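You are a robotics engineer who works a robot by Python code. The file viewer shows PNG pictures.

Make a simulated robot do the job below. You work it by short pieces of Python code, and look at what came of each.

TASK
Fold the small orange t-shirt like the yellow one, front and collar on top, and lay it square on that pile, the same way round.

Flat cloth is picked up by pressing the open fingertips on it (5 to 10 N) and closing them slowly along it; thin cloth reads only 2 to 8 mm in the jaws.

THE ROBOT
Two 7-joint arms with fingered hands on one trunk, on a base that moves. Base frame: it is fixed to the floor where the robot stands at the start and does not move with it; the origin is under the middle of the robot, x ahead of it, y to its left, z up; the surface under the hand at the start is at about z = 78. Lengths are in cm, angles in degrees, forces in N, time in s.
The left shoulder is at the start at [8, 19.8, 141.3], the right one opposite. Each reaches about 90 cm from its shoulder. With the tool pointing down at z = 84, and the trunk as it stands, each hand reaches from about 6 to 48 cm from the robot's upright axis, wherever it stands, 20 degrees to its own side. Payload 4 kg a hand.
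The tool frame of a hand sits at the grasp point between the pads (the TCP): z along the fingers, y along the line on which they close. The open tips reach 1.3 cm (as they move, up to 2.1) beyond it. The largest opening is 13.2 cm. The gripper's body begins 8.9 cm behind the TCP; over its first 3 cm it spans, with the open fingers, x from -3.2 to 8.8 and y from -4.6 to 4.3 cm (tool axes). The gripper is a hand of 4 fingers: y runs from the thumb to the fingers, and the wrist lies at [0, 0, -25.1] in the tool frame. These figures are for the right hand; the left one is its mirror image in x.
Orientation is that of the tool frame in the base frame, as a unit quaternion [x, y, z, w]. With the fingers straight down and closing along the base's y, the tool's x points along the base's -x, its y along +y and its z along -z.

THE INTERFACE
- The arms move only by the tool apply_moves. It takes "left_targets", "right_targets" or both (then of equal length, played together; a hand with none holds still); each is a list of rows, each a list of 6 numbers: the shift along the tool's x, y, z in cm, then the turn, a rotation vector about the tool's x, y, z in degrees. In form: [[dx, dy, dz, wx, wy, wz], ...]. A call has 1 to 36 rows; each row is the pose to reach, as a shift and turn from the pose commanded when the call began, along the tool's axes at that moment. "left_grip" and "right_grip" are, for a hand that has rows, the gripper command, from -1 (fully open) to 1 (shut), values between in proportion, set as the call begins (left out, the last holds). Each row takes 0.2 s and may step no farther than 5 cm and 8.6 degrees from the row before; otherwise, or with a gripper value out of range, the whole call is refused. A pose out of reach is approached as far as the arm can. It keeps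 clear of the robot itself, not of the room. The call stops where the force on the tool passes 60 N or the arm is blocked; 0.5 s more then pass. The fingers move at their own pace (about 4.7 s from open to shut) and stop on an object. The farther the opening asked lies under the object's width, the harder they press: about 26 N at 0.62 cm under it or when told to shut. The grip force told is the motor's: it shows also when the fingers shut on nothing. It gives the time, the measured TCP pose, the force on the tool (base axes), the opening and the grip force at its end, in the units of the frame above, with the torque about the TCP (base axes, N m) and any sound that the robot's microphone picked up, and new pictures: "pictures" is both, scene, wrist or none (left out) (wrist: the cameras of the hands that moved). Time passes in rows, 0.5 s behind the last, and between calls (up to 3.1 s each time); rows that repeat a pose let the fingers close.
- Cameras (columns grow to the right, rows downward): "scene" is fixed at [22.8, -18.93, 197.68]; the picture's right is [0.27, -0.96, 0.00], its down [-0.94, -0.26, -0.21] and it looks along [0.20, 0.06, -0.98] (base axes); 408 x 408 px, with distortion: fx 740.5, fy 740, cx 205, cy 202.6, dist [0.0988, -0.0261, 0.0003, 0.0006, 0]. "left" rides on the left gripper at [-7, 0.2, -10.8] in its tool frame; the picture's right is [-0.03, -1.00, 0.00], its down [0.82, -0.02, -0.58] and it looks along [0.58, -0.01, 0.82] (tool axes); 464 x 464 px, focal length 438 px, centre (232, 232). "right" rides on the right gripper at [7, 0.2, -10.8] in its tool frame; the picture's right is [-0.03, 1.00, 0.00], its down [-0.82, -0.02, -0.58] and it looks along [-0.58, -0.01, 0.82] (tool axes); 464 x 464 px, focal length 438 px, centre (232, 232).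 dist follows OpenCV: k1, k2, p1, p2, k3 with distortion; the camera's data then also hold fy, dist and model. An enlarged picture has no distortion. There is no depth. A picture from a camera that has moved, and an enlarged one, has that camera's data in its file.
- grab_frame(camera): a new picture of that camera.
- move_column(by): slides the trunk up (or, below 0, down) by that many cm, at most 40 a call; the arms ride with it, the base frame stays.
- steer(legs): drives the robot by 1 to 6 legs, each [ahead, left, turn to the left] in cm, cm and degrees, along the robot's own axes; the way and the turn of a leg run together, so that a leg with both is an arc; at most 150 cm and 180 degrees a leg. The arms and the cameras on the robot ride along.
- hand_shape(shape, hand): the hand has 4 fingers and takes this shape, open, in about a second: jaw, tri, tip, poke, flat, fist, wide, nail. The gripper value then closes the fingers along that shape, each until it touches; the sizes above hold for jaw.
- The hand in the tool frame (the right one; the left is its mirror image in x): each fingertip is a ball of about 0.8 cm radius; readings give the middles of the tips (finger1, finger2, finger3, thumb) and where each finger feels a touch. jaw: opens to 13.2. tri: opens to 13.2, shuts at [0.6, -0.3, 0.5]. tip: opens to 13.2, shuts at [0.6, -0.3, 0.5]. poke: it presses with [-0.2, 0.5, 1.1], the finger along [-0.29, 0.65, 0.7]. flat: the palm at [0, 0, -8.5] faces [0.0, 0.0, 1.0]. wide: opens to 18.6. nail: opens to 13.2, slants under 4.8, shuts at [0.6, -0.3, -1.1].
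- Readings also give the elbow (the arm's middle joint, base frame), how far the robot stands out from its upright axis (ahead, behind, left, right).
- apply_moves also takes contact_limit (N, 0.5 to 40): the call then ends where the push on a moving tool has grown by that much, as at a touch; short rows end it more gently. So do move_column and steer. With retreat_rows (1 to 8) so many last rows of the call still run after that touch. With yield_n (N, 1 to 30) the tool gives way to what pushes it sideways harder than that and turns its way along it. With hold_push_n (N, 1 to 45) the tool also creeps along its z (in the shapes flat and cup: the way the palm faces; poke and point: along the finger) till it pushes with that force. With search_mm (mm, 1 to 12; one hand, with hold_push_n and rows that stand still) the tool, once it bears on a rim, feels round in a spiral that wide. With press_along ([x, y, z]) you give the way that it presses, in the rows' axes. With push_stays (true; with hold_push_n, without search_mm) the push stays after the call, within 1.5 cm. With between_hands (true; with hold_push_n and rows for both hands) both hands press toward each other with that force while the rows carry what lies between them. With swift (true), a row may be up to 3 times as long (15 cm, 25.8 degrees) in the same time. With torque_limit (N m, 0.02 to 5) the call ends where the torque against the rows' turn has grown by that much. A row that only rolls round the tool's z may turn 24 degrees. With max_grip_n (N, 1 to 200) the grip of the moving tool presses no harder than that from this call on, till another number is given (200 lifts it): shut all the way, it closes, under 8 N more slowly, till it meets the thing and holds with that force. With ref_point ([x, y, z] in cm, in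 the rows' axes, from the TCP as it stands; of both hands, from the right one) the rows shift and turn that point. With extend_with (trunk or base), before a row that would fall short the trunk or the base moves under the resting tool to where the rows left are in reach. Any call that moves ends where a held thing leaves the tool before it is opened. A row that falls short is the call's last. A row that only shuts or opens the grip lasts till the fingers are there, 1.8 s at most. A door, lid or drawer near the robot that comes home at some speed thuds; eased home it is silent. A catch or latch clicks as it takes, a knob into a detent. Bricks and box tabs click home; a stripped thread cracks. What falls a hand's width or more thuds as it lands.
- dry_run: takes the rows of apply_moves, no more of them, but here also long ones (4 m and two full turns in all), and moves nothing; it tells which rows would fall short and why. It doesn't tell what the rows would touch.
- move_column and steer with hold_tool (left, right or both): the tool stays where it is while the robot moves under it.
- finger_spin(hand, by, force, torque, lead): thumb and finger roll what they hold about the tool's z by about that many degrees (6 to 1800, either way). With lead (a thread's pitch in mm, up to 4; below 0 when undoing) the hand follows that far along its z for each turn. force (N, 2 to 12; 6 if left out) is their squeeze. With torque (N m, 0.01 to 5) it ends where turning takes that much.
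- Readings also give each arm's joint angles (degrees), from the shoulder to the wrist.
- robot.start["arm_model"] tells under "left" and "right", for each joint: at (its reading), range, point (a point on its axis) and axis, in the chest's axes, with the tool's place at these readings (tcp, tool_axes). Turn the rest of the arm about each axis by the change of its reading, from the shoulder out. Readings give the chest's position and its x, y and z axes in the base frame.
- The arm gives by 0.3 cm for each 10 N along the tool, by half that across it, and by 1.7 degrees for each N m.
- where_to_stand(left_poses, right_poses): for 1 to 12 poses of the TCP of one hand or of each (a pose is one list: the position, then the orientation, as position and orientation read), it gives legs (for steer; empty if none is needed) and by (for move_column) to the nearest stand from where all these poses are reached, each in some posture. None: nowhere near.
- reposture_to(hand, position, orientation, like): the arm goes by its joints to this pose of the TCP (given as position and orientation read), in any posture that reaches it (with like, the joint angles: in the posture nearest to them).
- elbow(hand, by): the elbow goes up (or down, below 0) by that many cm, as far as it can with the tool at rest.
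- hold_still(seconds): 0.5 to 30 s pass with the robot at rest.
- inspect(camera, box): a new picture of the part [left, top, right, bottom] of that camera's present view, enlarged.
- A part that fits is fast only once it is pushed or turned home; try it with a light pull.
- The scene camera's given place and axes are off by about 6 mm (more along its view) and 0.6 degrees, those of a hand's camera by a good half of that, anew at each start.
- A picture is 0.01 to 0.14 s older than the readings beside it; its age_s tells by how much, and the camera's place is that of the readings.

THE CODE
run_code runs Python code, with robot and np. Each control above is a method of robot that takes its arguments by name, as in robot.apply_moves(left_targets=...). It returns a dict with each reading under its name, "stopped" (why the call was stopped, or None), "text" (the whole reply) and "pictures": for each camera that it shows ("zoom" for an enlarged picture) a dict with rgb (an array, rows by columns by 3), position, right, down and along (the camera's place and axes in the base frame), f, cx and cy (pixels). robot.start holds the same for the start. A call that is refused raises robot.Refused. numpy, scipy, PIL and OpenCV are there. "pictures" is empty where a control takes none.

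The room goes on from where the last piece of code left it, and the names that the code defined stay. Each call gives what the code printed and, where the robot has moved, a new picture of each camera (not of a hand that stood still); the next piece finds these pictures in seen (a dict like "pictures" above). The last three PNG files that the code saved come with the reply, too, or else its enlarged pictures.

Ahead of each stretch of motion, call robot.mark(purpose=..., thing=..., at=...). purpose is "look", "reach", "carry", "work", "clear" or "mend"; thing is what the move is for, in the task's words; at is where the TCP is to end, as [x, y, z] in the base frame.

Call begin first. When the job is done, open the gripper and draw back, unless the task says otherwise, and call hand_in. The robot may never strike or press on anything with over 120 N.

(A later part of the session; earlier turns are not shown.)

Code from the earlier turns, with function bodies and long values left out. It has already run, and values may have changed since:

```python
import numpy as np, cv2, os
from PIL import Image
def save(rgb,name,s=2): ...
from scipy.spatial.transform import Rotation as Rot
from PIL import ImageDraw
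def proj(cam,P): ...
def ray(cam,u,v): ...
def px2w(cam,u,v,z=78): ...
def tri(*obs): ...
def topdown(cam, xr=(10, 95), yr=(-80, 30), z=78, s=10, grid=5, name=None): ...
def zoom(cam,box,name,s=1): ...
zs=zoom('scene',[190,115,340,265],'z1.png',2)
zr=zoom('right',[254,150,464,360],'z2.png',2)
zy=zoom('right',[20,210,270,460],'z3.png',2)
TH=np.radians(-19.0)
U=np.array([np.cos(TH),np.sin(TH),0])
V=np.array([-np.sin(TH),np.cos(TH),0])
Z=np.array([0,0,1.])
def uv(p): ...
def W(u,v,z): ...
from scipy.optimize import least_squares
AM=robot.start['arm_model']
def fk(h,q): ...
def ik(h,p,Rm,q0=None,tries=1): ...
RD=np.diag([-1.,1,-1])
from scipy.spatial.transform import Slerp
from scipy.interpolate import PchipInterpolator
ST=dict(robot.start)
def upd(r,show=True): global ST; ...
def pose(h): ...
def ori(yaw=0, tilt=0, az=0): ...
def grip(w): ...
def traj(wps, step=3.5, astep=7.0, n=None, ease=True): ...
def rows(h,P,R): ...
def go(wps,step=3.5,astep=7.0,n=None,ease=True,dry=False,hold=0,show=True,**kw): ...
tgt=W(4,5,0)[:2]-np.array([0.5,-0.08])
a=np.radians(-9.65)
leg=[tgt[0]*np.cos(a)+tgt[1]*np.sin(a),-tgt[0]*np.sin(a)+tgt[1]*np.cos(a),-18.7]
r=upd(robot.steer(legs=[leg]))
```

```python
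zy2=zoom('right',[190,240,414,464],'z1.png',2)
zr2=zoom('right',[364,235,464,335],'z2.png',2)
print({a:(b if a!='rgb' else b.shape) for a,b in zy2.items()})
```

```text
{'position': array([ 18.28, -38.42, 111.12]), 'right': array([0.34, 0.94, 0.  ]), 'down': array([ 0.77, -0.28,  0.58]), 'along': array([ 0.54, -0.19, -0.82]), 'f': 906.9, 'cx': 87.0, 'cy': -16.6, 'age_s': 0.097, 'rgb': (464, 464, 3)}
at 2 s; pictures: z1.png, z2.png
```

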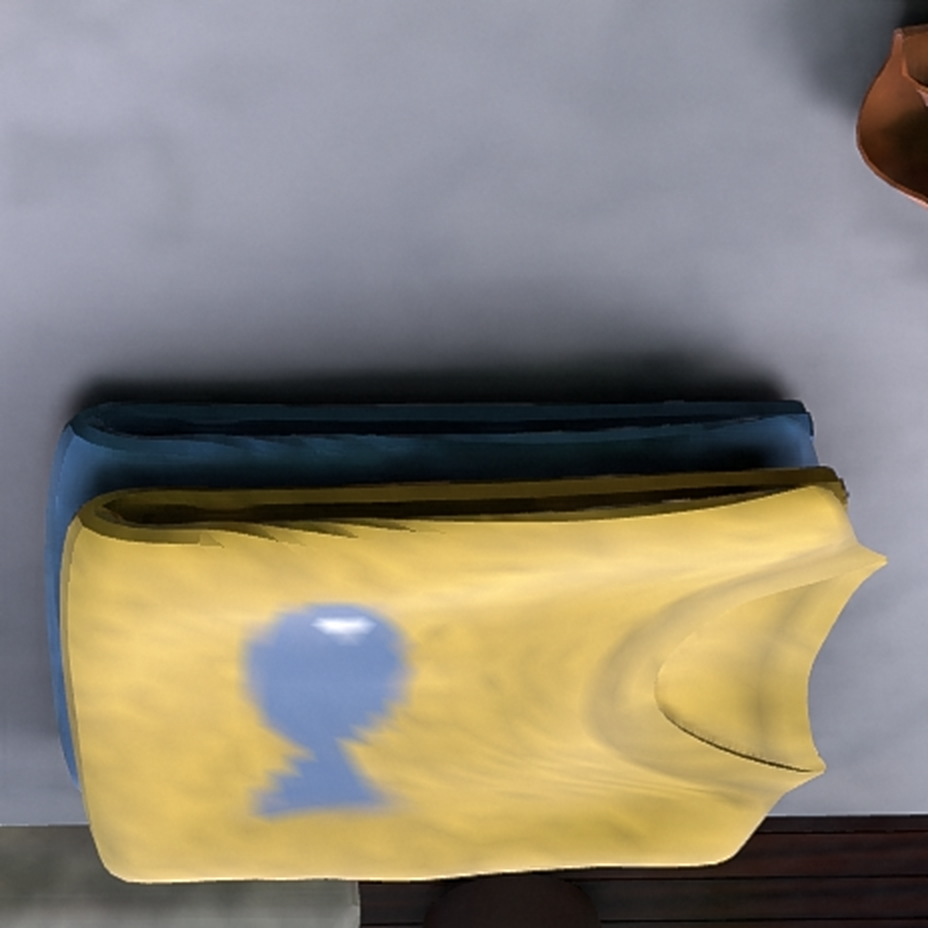

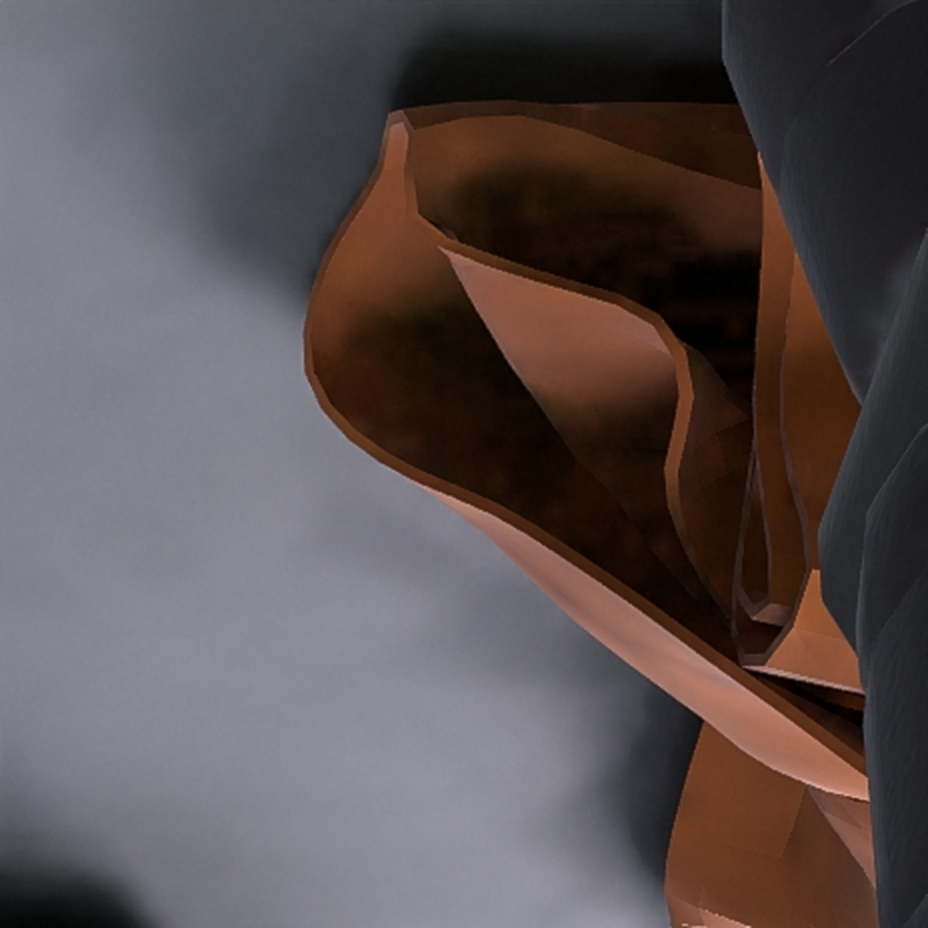

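```python
for nm,a,b in [('ncollar',(852,530),(887,560)),('fcollar',(757,728),(825,768)),('fish eye',(326,484),(342,626)),('tail',(203,667),(255,812)),('near fold',(75,318),(78,520)),('far sh',(650,800),(732,860))]:
    p,e=tri((zy,a[0]/2,a[1]/2),(zy2,b[0]/2,b[1]/2));print(nm,uv(p),e)
wp={'right':[((56.5,-10,93),ori(90))],'left':[((44,34,102),ori(90,35,-80))]}
go(wp,dry=True)
```

```text
ncollar [ 69.96 -12.32  81.5 ] [0.05, 0.05]
fcollar [ 79.33 -12.19  81.68] [0.07, 0.07]
fish eye [ 72.01 -26.44  81.83] [0.03, 0.03]
tail [ 80.74 -28.68  82.02] [0.07, 0.07]
near fold [ 68.7  -33.38  80.95] [0.09, 0.09]
far sh [ 81.96 -14.79  82.97] [0.09, 0.09]
16 rows: every row is in reach
left fingertips at the last pose, as now bent (base frame): [[46.2, 21.2, 99.8], [45.1, 18.5, 101.8], [59.2, 14.1, 103.3], [60.3, 16.9, 101.3]]
right fingertips at the last pose, as now bent (base frame): [[42.6, -27.0, 92.5], [43.8, -23.6, 92.5], [57.8, -28.4, 92.5], [56.6, -31.8, 92.5]]
at 2 s; pictures: scene
```

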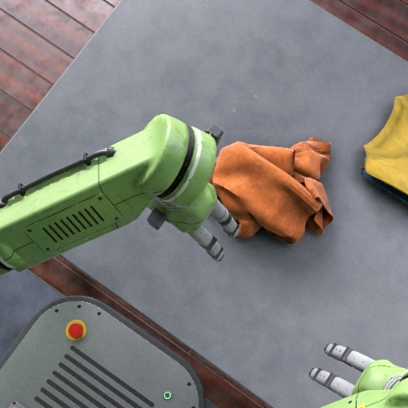

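```python
robot.mark(purpose='reach',thing='orange t-shirt',at=W(56.5,-10,93).tolist())
r=go(wp,right_grip=grip(5),left_grip=grip(7))
zr3=zoom('right',[112,200,352,440],'z1.png',2)
```

```text
t 7.1 stopped None
  left uvz [ 44.    34.17 101.92] z [ 0.1  -0.57 -0.82] y [-1.   -0.03 -0.09] F [-0.5  -0.38 -0.8 ] w 7.04 gf 0.0 q [ 38. -27.  80.  51. 143. 161. -97.] elb [ 17.  30. 119.]
  right uvz [56.51 -9.85 92.98] z [-0.  0. -1.] y [-1.  0.  0.] F [-0.1   0.28  1.2 ] w 4.97 gf 0.1 q [ -6.  -3.  52.  51. 136. 126. -38.] elb [ 26. -13. 116.]
at 7 s; pictures: scene, right, left, z1.png
```

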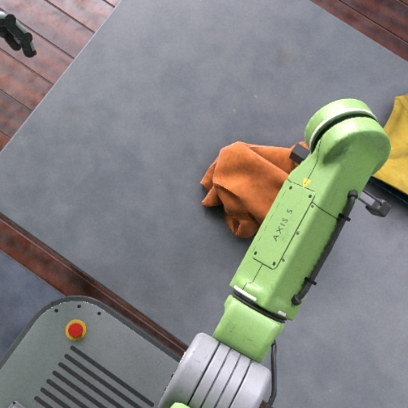

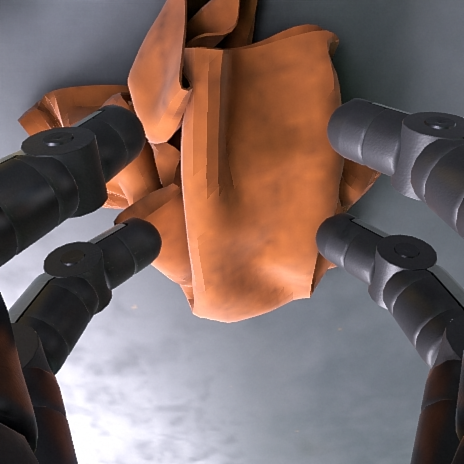

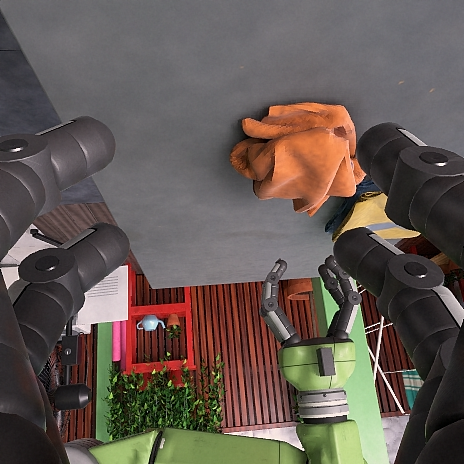

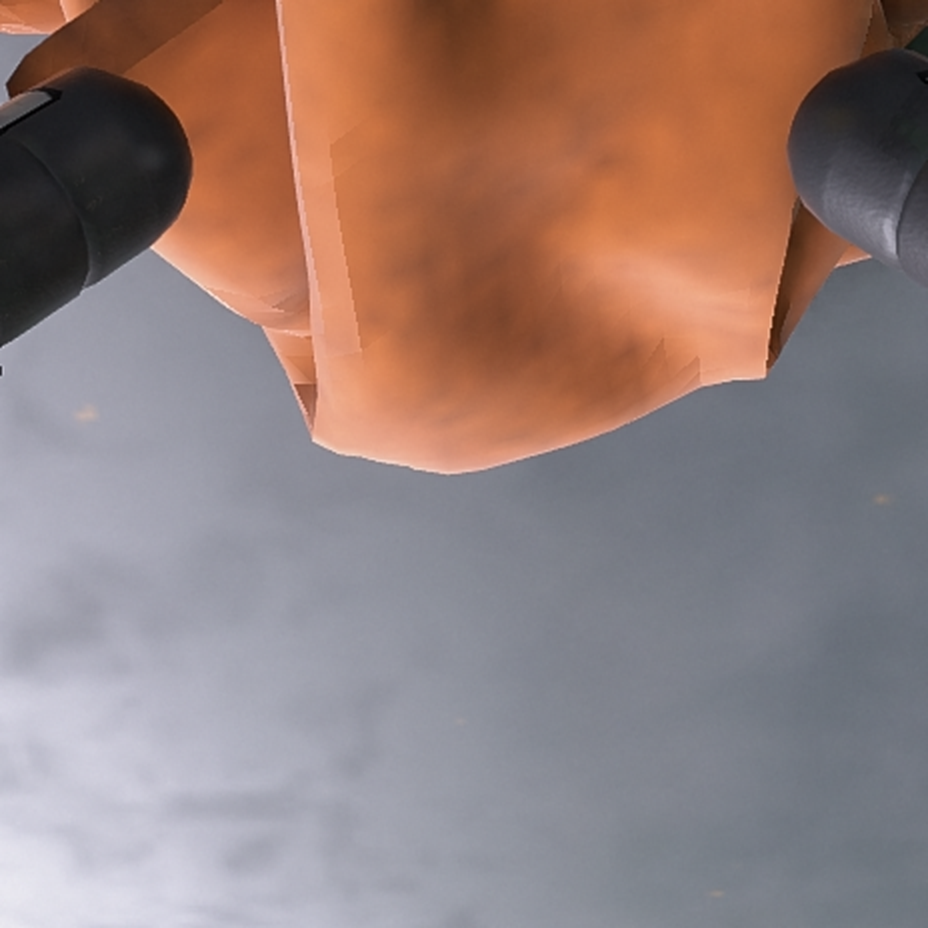

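```python
zr3=zoom('right',[120,0,360,240],'z1.png',2)
zl3=zoom('left',[220,85,380,245],'z2.png',2)
R3=seen['right'];L3=seen['left']
```

```text
at 7 s; pictures: z1.png, z2.png
```

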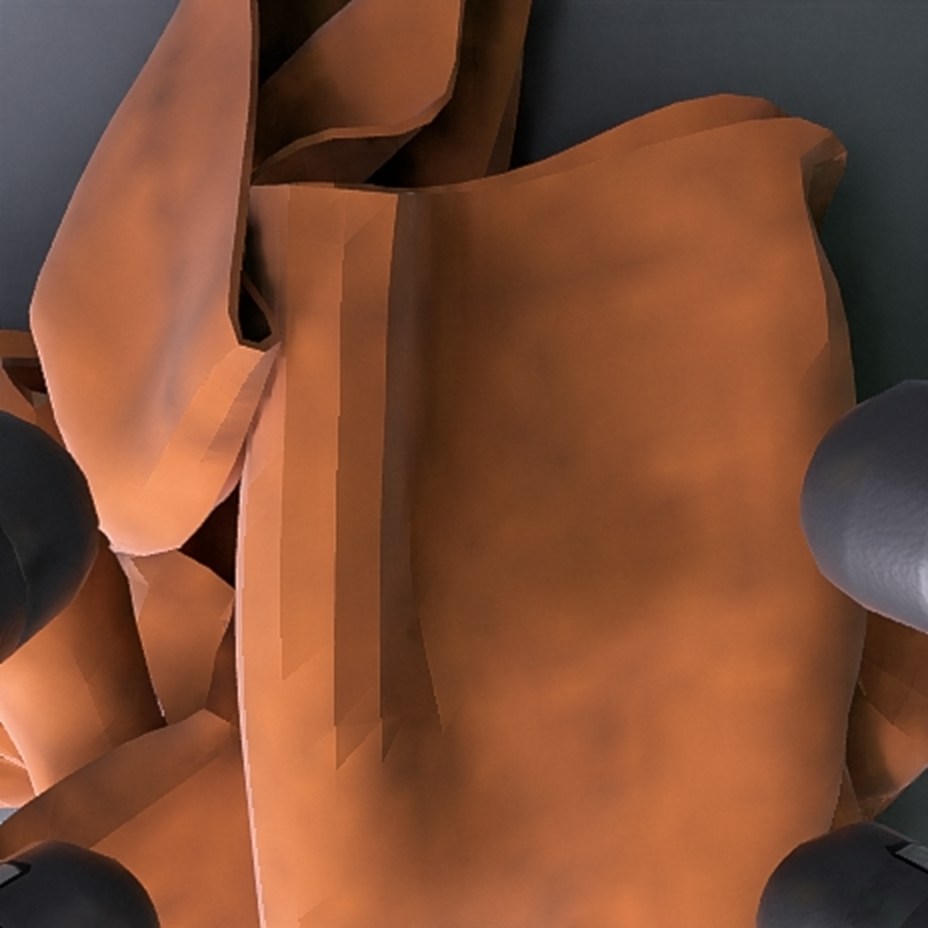

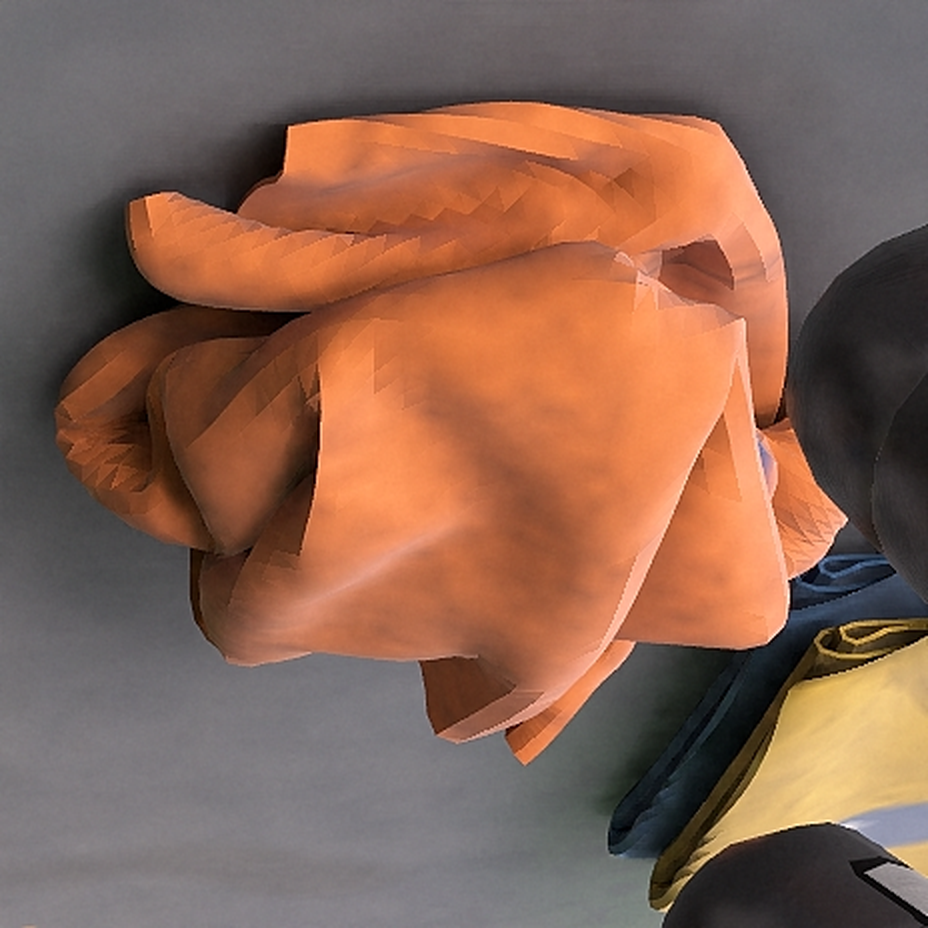

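```python
def epi(src,pts,dsts,zs_=np.arange(78,86.1,1),name='e.png',s=2):
    ims=[]
    for d in dsts:
        im=Image.fromarray(d['rgb'].astype(np.uint8)).resize((800,800),Image.LANCZOS);k=800/d['rgb'].shape[1];dr=ImageDraw.Draw(im)
        for (u,v),col in zip(pts,['cyan','lime','white','magenta']):
            for z in zs_:
                q=proj(d,px2w(src,u,v,z))*k
                if np.isfinite(q).all():
                    dr.ellipse([q[0]-2,q[1]-2,q[0]+2,q[1]+2],fill=col);dr.text((q[0]+4,q[1]-4),'%d'%z,fill=col)
        ims.append(im)
    o=Image.new('RGB',(800*len(ims),800))
    for i,im in enumerate(ims):o.paste(im,(800*i,0))
    o.save(name)
epi(zr3,[(845/2,152/2),(803/2,165/2),(828/2,342/2)],[zs,zr])
```

```text
at 7 s; pictures: e.png
```

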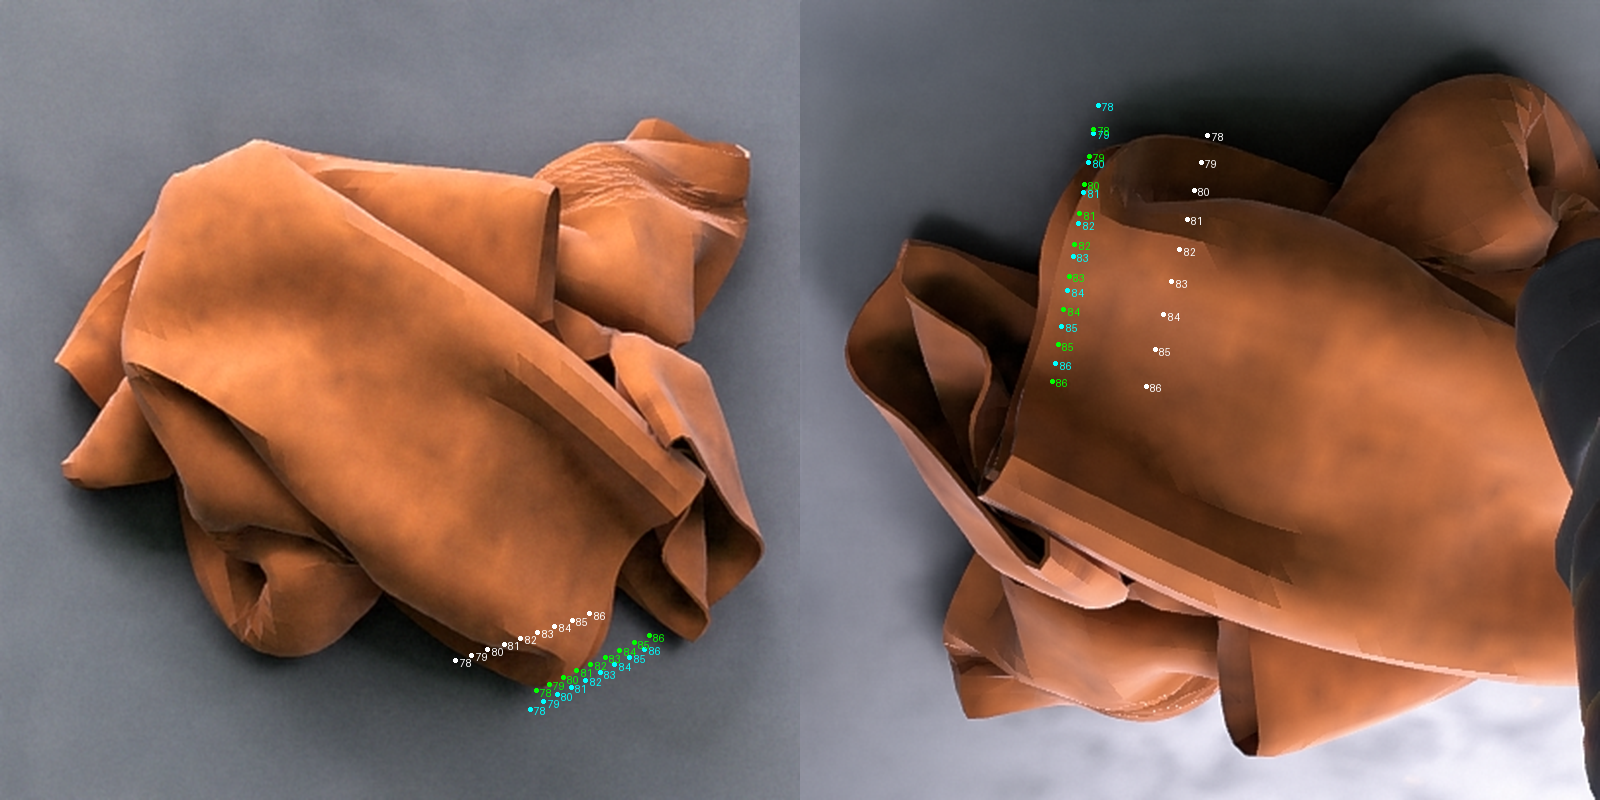

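```python
for a,z in [((845,152),80),((855,400),81),((865,620),81.5),((250,185),83),((515,170),78.5)]:
    print(uv(px2w(zr3,a[0]/2,a[1]/2,z)))
robot.mark(purpose='reach',thing='orange t-shirt',at=W(50.4,-8.8,79.3).tolist())
r=go({'right':[((50.8,-8.9,86),None),((50.4,-8.8,82.5),None)]},right_grip=grip(4.2),step=3)
r=go({'right':[((50.4,-8.8,78.3),None)]},step=0.5,ease=False,contact_limit=6)
print(r['text'])
```

```text
[ 50.94 -11.87  80.  ]
[50.67 -8.91 81.  ]
[50.28 -5.84 81.5 ]
[ 58.46 -12.34  83.  ]
[ 55.21 -11.45  78.5 ]
t 8.6 stopped None
  left uvz [ 44.03  34.16 101.95] z [ 0.1  -0.57 -0.82] y [-0.99 -0.03 -0.1 ] F [-0.79 -0.48 -0.4 ] w 7.04 gf 0.0 q [ 37. -27.  80.  51. 143. 161. -97.] elb [ 17.  30. 119.]
  right uvz [50.41 -8.89 82.58] z [-0.  0. -1.] y [-1.  0.  0.] F [0.47 0.8  1.5 ] w 4.09 gf 0.1 q [ -8. -10.  41.  58. 146. 108. -26.] elb [ 20. -13. 112.]
t 10.6 stopped stopped in row 7 (right hand): the force on the tool changed by as much as was asked; the commanded pose now lies on the row's line, as far along as the tool got
  left uvz [ 44.06  34.17 101.93] z [ 0.1  -0.57 -0.82] y [-1.   -0.03 -0.09] F [-0.88 -0.51 -0.1 ] w 7.04 gf 0.0 q [ 37. -27.  80.  51. 143. 161. -97.] elb [ 17.  30. 119.]
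  right uvz [50.54 -8.88 80.23] z [ 0.  0. -1.] y [-1.  0. -0.] F [-0.28 -0.41  5.3 ] w 4.2 gf 0.0 q [ -8.  -8.  37.  56. 148. 103. -23.] elb [ 20. -13. 112.]
STOP stopped in row 7 (right hand): the force on the tool changed by as much as was asked; the commanded pose now lies on the row's line, as far along as the tool got
t: 10.6
left_position: [52.78, 17.96, 101.93]
left_orientation: [-0.554, 0.776, -0.213, -0.213]
left_ft_force: [-1.0, -0.2, -0.1]
left_moment: [-0.08, -0.09, 0.18]
left_gripper_width: 7.04
left_finger_force: 0.0
left_shape: jaw
left_fingertips: [[-1.8, 4.22, 0.56], [1.82, 4.26, 0.66], [1.77, -4.24, 0.6], [-1.79, -4.21, 0.62]]
left_joint angles: [37.4, -27.2, 79.9, 51.2, 143.2, 161.1, -97.0]
left_elbow: [26.1, 22.3, 118.8]
right_position: [44.9, -24.85, 80.23]
right_orientation: [-0.579, 0.815, 0.0, 0.002]
right_ft_force: [-0.4, -0.3, 5.3]
right_moment: [0.17, -0.09, -0.03]
right_gripper_width: 4.2
right_finger_force: 0.0
right_shape: jaw
right_fingertips: [[1.84, 2.94, 0.54], [-1.81, 2.94, 0.58], [-1.8, -2.82, 0.55], [1.79, -2.92, 0.52]]
right_joint angles: [-7.9, -8.1, 37.2, 56.2, 148.2, 102.7, -23.3]
right_elbow: [15.0, -19.4, 111.5]
right joints allow a turn about the tool's z of: [190.0, -150.0]
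trunk travel left (down, up): [-82.0, 2.0]
robot x, y, heading: [4.75, 3.55, -18.2]
stands out: [54.0, 28.0, 49.0, 28.0]
chest position: [5.09, 3.49, 141.06]
chest axes: [[0.9491, -0.315, -0.0017], [0.315, 0.9491, -0.0006], [0.0018, 0.0001, 1.0]]
stopped in row 7 (right hand): the force on the tool changed by as much as was asked; the commanded pose now lies on the row's line, as far along as the tool got
at 11 s; pictures: scene, right
```

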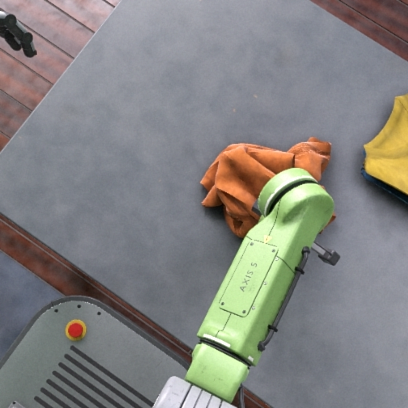

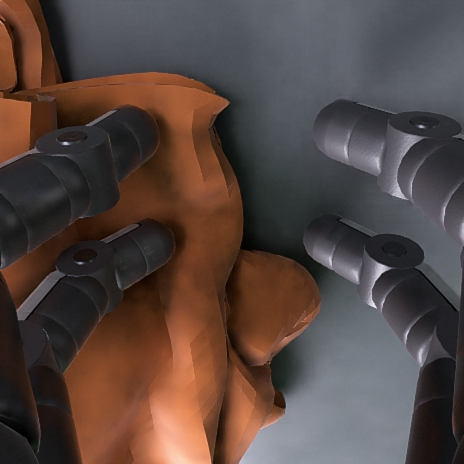

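```python
r=upd(robot.apply_moves(right_targets=[[0]*6]*6,right_grip=1,hold_push_n=6))
print(r['text'][-700:])
```

```text
t 14.0 stopped None
  left uvz [ 44.    34.17 101.96] z [ 0.1  -0.57 -0.82] y [-0.99 -0.03 -0.1 ] F [-0.73  0.28 -0.9 ] w 7.04 gf 0.1 q [ 37. -27.  80.  51. 143. 161. -97.] elb [ 17.  30. 119.]
  right uvz [50.41 -8.83 79.94] z [-0.  0. -1.] y [-1.  0.  0.] F [0.09 0.35 5.3 ] w 0.0 gf 26.3 q [ -8.  -8.  37.  56. 148. 102. -23.] elb [ 21. -13. 112.]
5, 0.001, 0.001]
right_ft_force: [0.2, 0.3, 5.3]
right_mean force: [-0.5, 0.64, 5.46]
right_moment: [0.18, 0.19, -0.07]
right_gripper_width: 0.0
right_finger_force: 26.3
right_shape: jaw
right_fingertips: [[1.79, 0.54, 0.7], [-1.9, 0.44, 0.58], [-1.84, -1.09, 0.52], [1.79, -0.48, 0.43]]
right_joint angles: [-7.9, -7.8, 36.7, 55.8, 148.4, 102.2, -23.1]
right_elbow: [15.1, -19.39, 111.5]
right joints allow a turn about the tool's z of: [190.0, -150.0]
trunk travel left (down, up): [-82.0, 2.0]
robot x, y, heading: [4.75, 3.55, -18.2]
stands out: [52.0, 28.0, 49.0, 28.0]
chest position: [5.02, 3.51, 141.06]
chest axes: [[0.9491, -0.315, -0.0012], [0.315, 0.9491, -0.0006], [0.0013, 0.0002, 1.0]]
at 14 s; pictures: scene, right
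```

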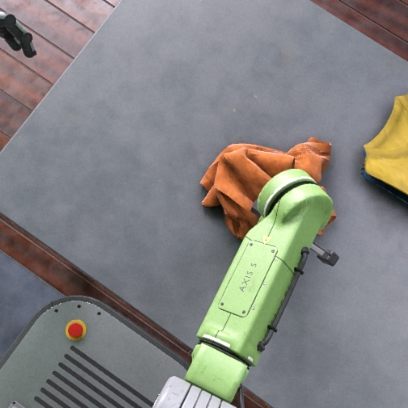

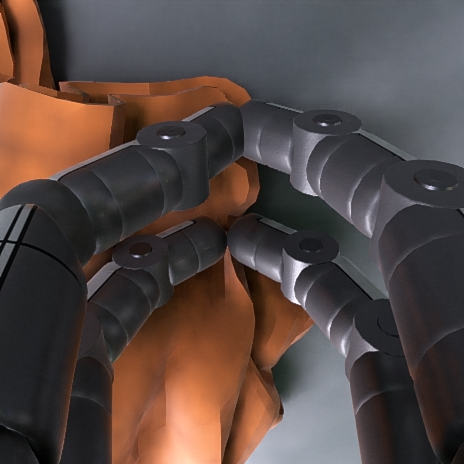

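```python
z=zoom('right',[150,70,350,270],'z1.png',2)
z=zoom('left',[220,85,380,245],'z2.png',2)
```

```text
at 18 s; pictures: z1.png, z2.png
```

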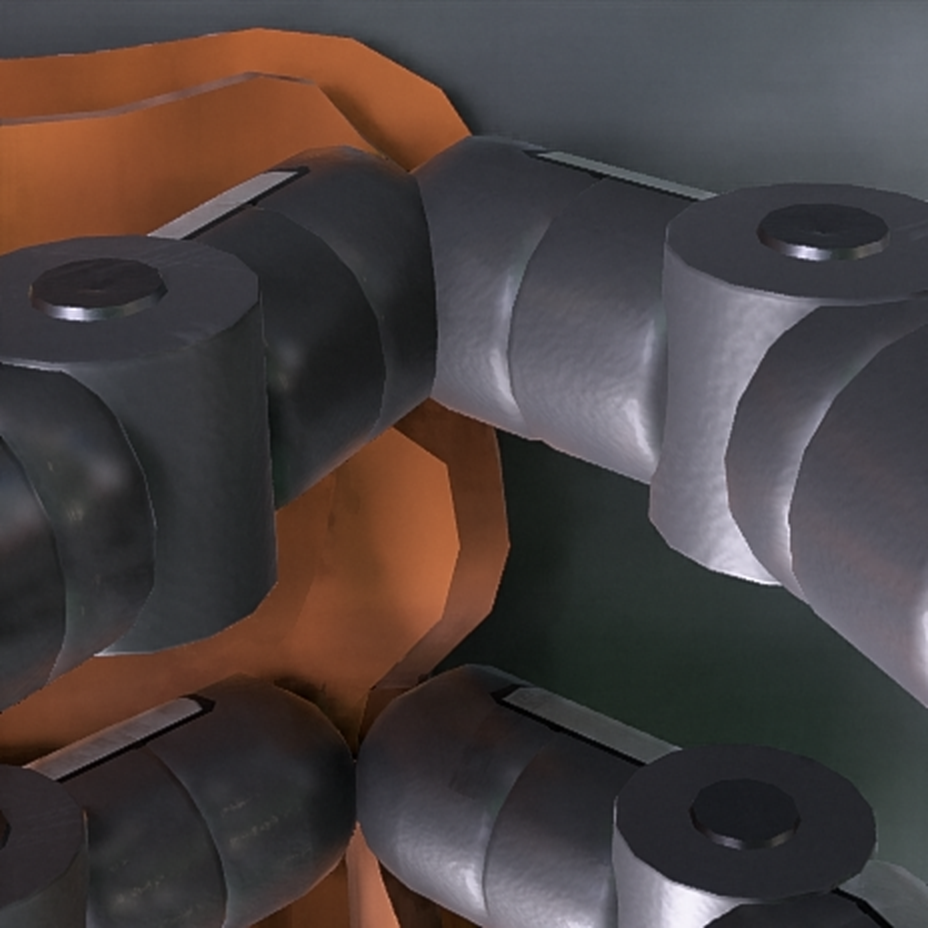

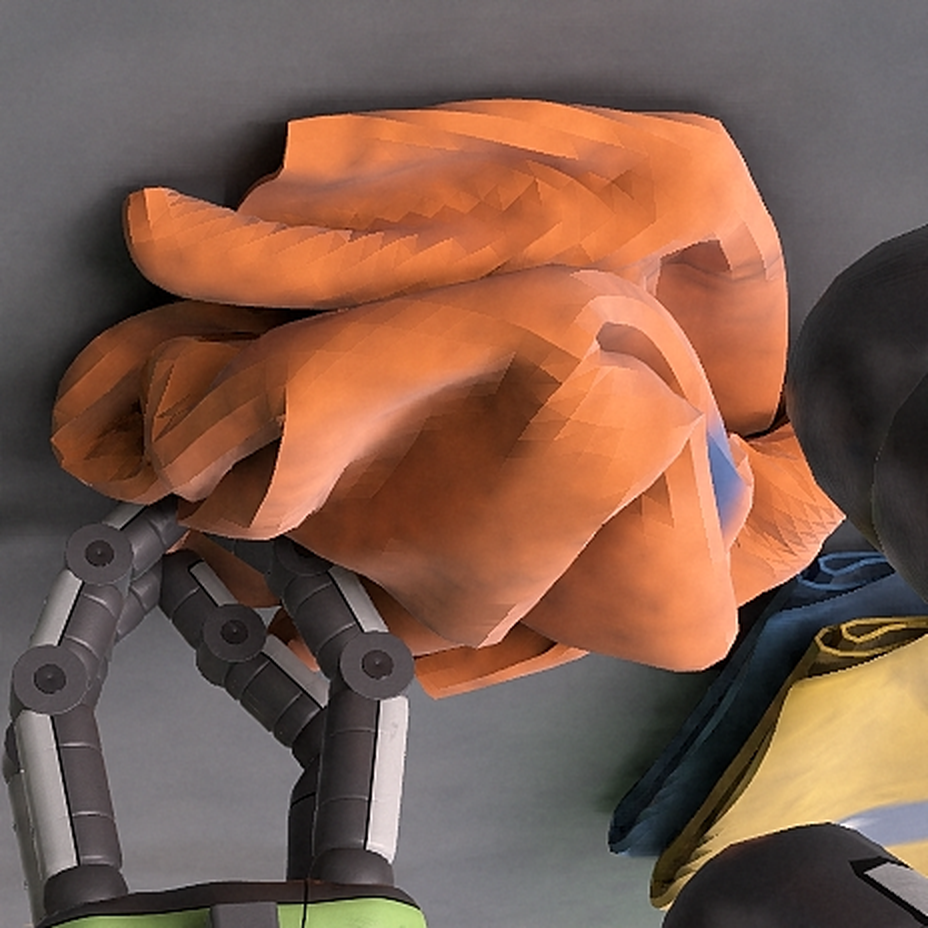

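```python
robot.mark(purpose='work',thing='orange t-shirt',at=W(50.4,-8,86).tolist())
r=go({'right':[((50.4,-8.3,86),None)]},step=1.5)
print(r['right_fingertips'],[k for k in r.keys()])
z=zoom('left',[200,85,380,265],'z2.png',2)
```

```text
t 19.4 stopped None
  left uvz [ 44.04  34.17 101.95] z [ 0.1  -0.57 -0.82] y [-1.   -0.03 -0.09] F [-0.89  0.12 -0.9 ] w 7.04 gf 0.1 q [ 37. -27.  80.  51. 143. 161. -97.] elb [ 17.  30. 119.]
  right uvz [50.41 -8.31 85.82] z [-0. -0. -1.] y [-1.  0.  0.] F [0.72 0.67 0.7 ] w 0.0 gf 26.0 q [ -9. -13.  46.  61. 142. 115. -28.] elb [ 20. -13. 113.]
[[1.79, 0.54, 0.7], [-1.77, 0.24, 0.62], [-1.84, -1.09, 0.52], [1.79, -0.48, 0.43]] ['stopped', 'text', 't', 'left_position', 'left_orientation', 'left_ft_force', 'left_moment', 'left_gripper_width', 'left_finger_force', 'left_shape', 'left_fingertips', 'left_joint angles', 'left_elbow', 'right_position', 'right_orientation', 'right_ft_force', 'right_moment', 'right_gripper_width', 'right_finger_force', 'right_shape', 'right_fingertips', 'right_joint angles', 'right_elbow', "right joints allow a turn about the tool's z of", 'trunk travel left (down, up)', 'robot x, y, heading', 'stands out', 'chest position', 'chest axes', 'pictures']
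at 20 s; pictures: scene, right, z2.png
```

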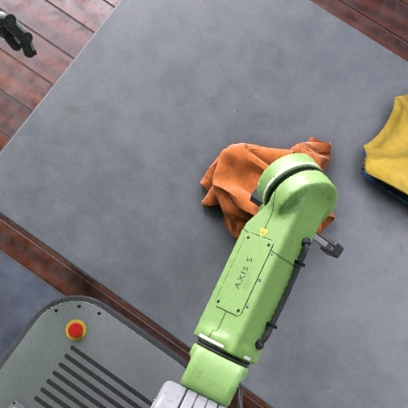

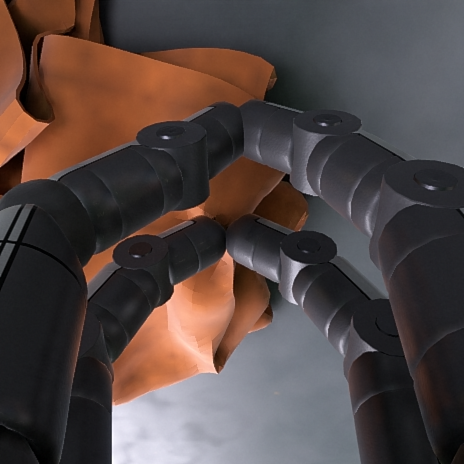

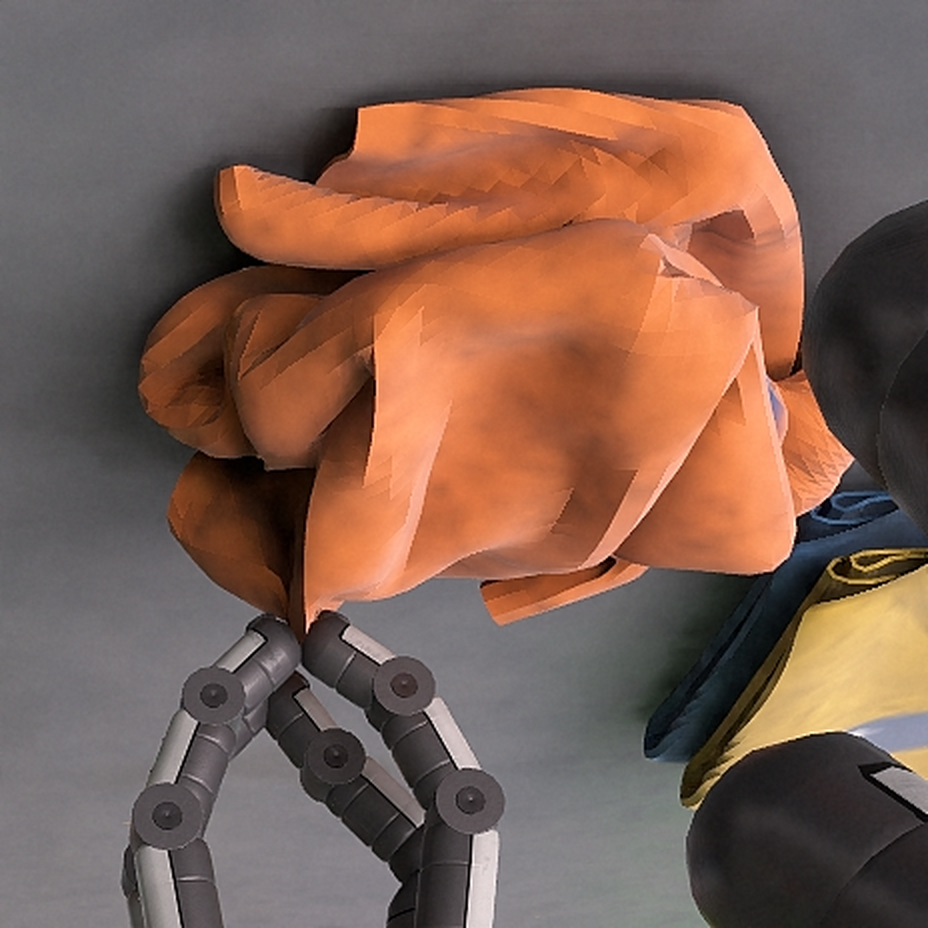

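```python
wp={'right':[((51,-4,100),ori(90,10,10)),((52,2,114),ori(90,35,10)),((52,4,127),ori(90,60,10))]}
go(wp,dry=True)
```

```text
15 rows: every row is in reach
right fingertips at the last pose, as now bent (base frame): [[50.3, -14.7, 125.9], [51.1, -11.3, 126.7], [51.7, -11.6, 127.9], [50.5, -14.9, 126.8]]
at 23 s; pictures: scene
```

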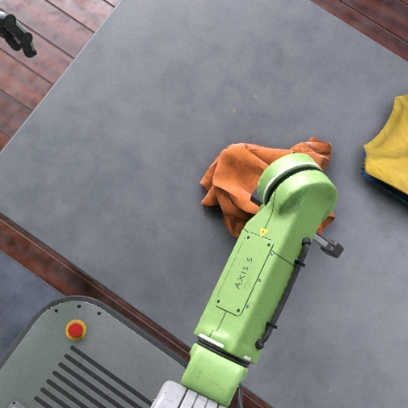

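```python
robot.mark(purpose='work',thing='orange t-shirt',at=W(52,4,127).tolist())
r=go(wp,step=2.2,astep=5)
print(r['right_fingertips'])
L=robot.grab_frame(camera='left')['pictures']['left'];save(L['rgb'][::-1,::-1],'l.png',2)
```

```text
t 28.1 stopped None
  left uvz [ 44.04  34.18 101.94] z [ 0.1  -0.57 -0.82] y [-1.   -0.03 -0.09] F [-0.69 -0.13 -1.1 ] w 7.04 gf 0.1 q [ 37. -27.  80.  51. 143. 161. -97.] elb [ 17.  30. 119.]
  right uvz [ 51.91   4.11 126.95] z [ 0.85  0.15 -0.5 ] y [-0.51  0.08 -0.85] F [ 1.65 -0.49  2.  ] w 0.0 gf 2.9 q [-38. -30.  68. 110. 119. 111. -11.] elb [ 15. -12. 116.]
[[1.84, 0.71, 0.55], [-1.75, 0.41, 0.34], [-1.84, -0.91, 0.31], [1.85, -0.63, 0.51]]
at 28 s; pictures: scene, right, l.png
```

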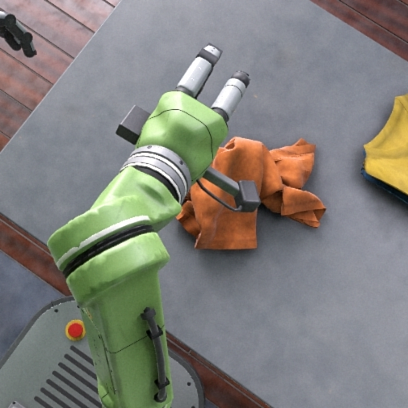

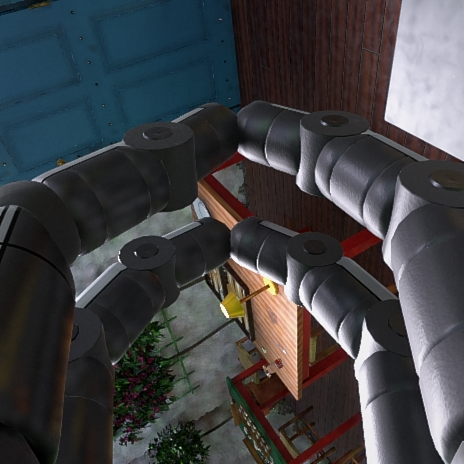

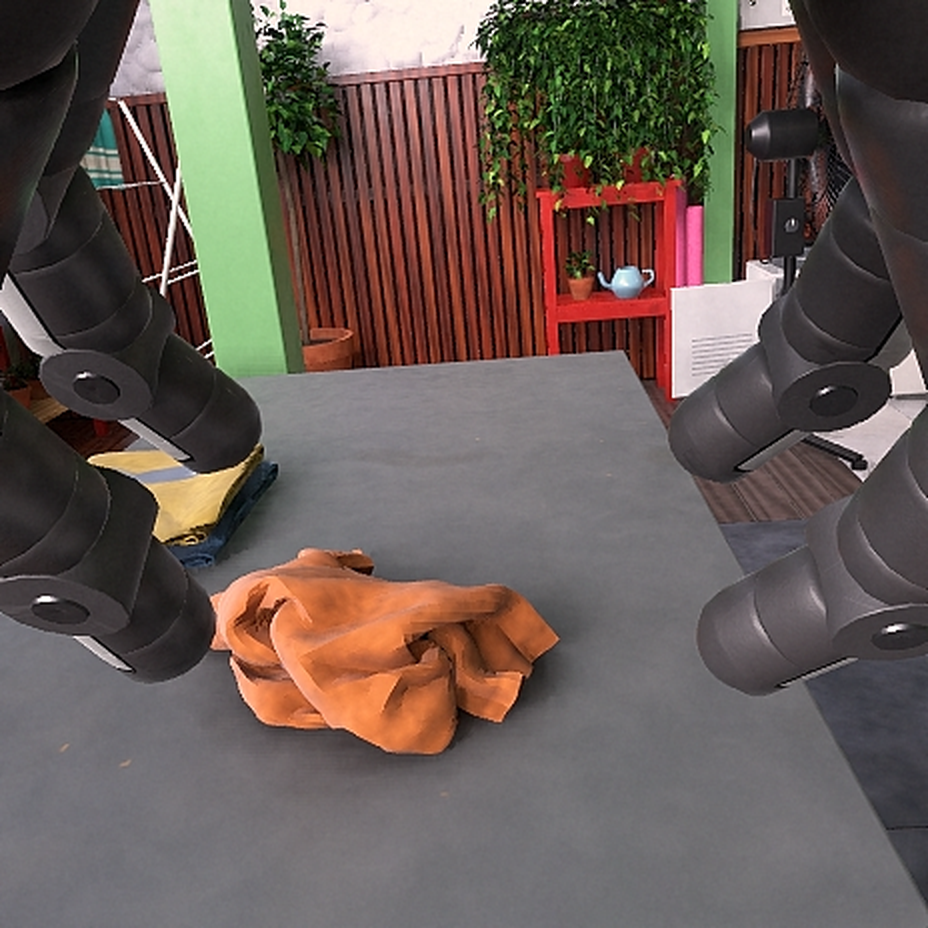

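```python
print(r['text'][-400:])
zs=zoom('scene',[170,115,330,275],'z1.png',2.2)
zl=zoom('left',[175,45,365,235],'z2.png',2);save(zl['rgb'][::-1,::-1],'z2.png',2)
```

```text
ngles: [-38.2, -30.4, 68.3, 110.0, 119.2, 111.0, -11.3]
right_elbow: [10.6, -16.2, 115.6]
right joints allow a turn about the tool's z of: [200.0, -170.0]
trunk travel left (down, up): [-82.0, 2.0]
robot x, y, heading: [4.75, 3.55, -18.2]
stands out: [50.0, 28.0, 49.0, 33.0]
chest position: [5.04, 3.53, 141.1]
chest axes: [[0.9491, -0.315, -0.0012], [0.315, 0.9491, -0.0008], [0.0014, 0.0003, 1.0]]
at 28 s; pictures: z1.png, z2.png
```

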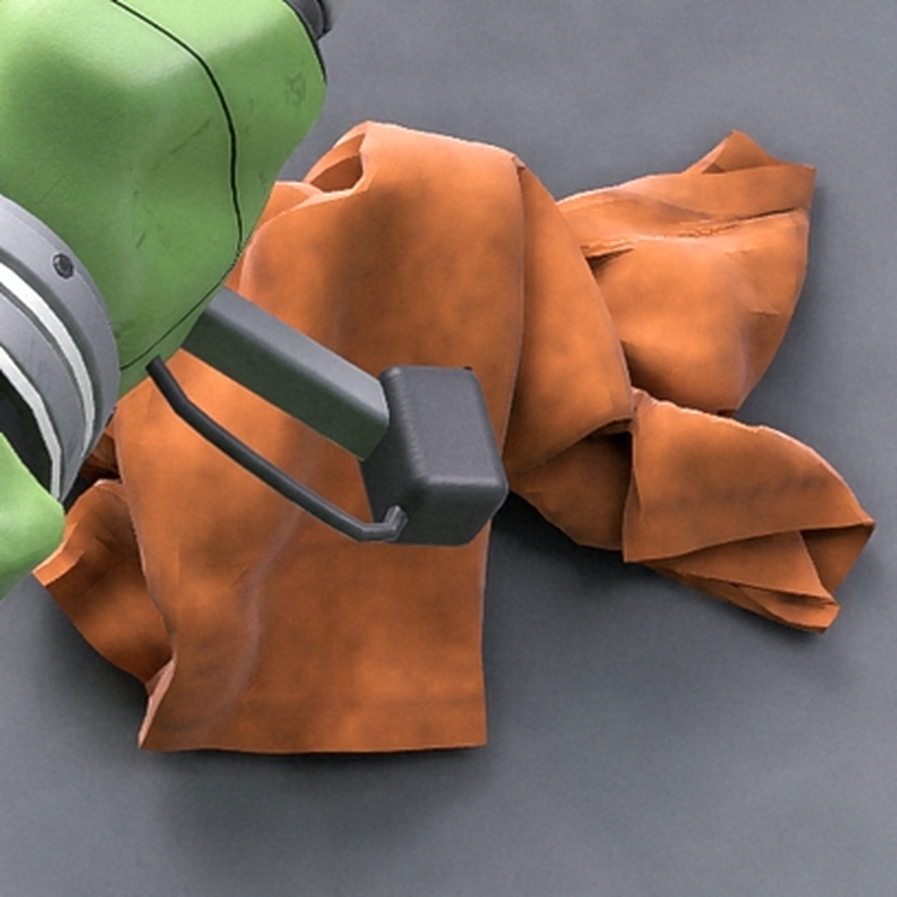

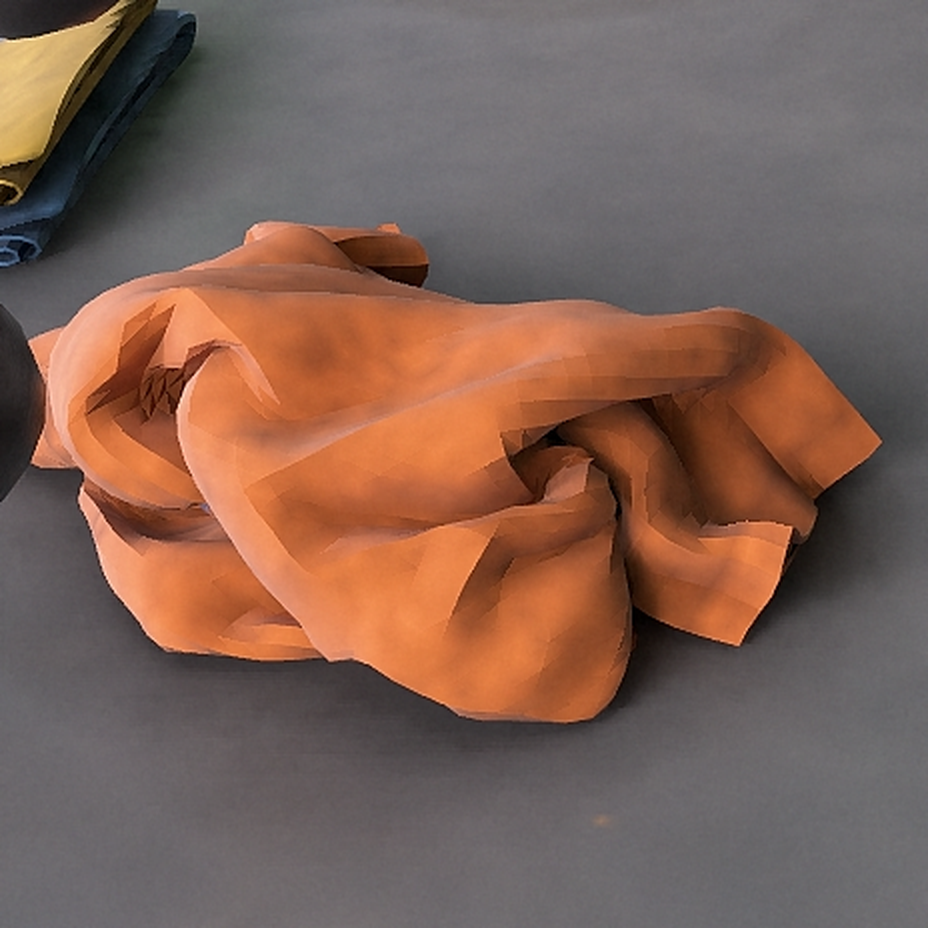

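```python
def rl(x,y,k=2): return (464-x/k,464-y/k)
k=2.2
for nm,a,b in [('corner',(140,745),(881,441)),('left tip',(35,572),(741,645)),('notch',(147,685),(815,497)),('top',(368,122),(178,290)),('e',(625,560),(392,226))]:
    p,e=tri((zs,a[0]/k,a[1]/k),(zl,*rl(*b)));print(nm,uv(p),e)
zl_r=dict(zl)
epi(zs,[(140/k,745/k),(485/k,745/k),(310/k,750/k),(175/k,650/k)],[zl],zs_=np.arange(78,86))
im=Image.open('e.png');im.rotate(180).save('e.png')
```

```text
corner [41.83  1.09 79.27] [0.21, 0.21]
left tip [44.87  6.72 77.68] [0.58, 0.58]
notch [43.49  2.02 78.39] [0.2, 0.2]
top [58.   5.  86.4] [0.81, 0.81]
e [54.34 -7.36 81.56] [0.75, 0.75]
at 28 s; pictures: e.png
```

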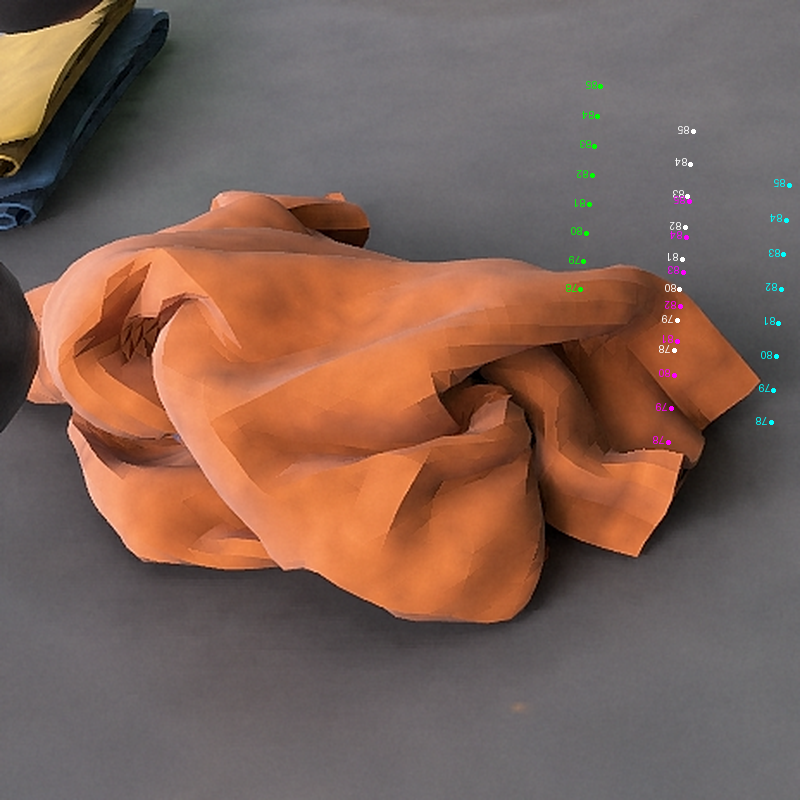

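```python
wp={'right':[((44,-3,108),ori(50,35,0)),((36,-6,88),ori(15,15,10))]}
go(wp,dry=True)
robot.mark(purpose='mend',thing='orange t-shirt',at=W(36,-6,88).tolist())
r=go(wp,right_grip=grip(9),step=4,astep=7.5)
R4=robot.grab_frame(camera='right')['pictures']['right'];save(R4['rgb'][::-1,::-1],'r.png',2)
zs=zoom('scene',[160,115,330,285],'z1.png',2.2)
```

```text
15 rows: every row is in reach
right fingertips at the last pose, as now bent (base frame): [[30.5, -16.6, 87.0], [33.9, -17.2, 88.1], [33.8, -18.5, 88.1], [30.4, -17.9, 87.1]]
t 31.5 stopped None
  left uvz [ 44.    34.15 101.97] z [ 0.1  -0.57 -0.82] y [-0.99 -0.03 -0.1 ] F [-0.73 -0.04 -1.2 ] w 7.04 gf 0.0 q [ 37. -27.  80.  51. 143. 161. -97.] elb [ 17.  30. 119.]
  right uvz [36.   -6.07 87.99] z [ 0.26  0.05 -0.97] y [-0.26  0.97 -0.02] F [0.98 0.23 1.3 ] w 9.11 gf 0.1 q [-22. -38.  23. 115. 145. 102.  66.] elb [  1. -19. 111.]
at 31 s; pictures: scene, right, r.png, z1.png
```

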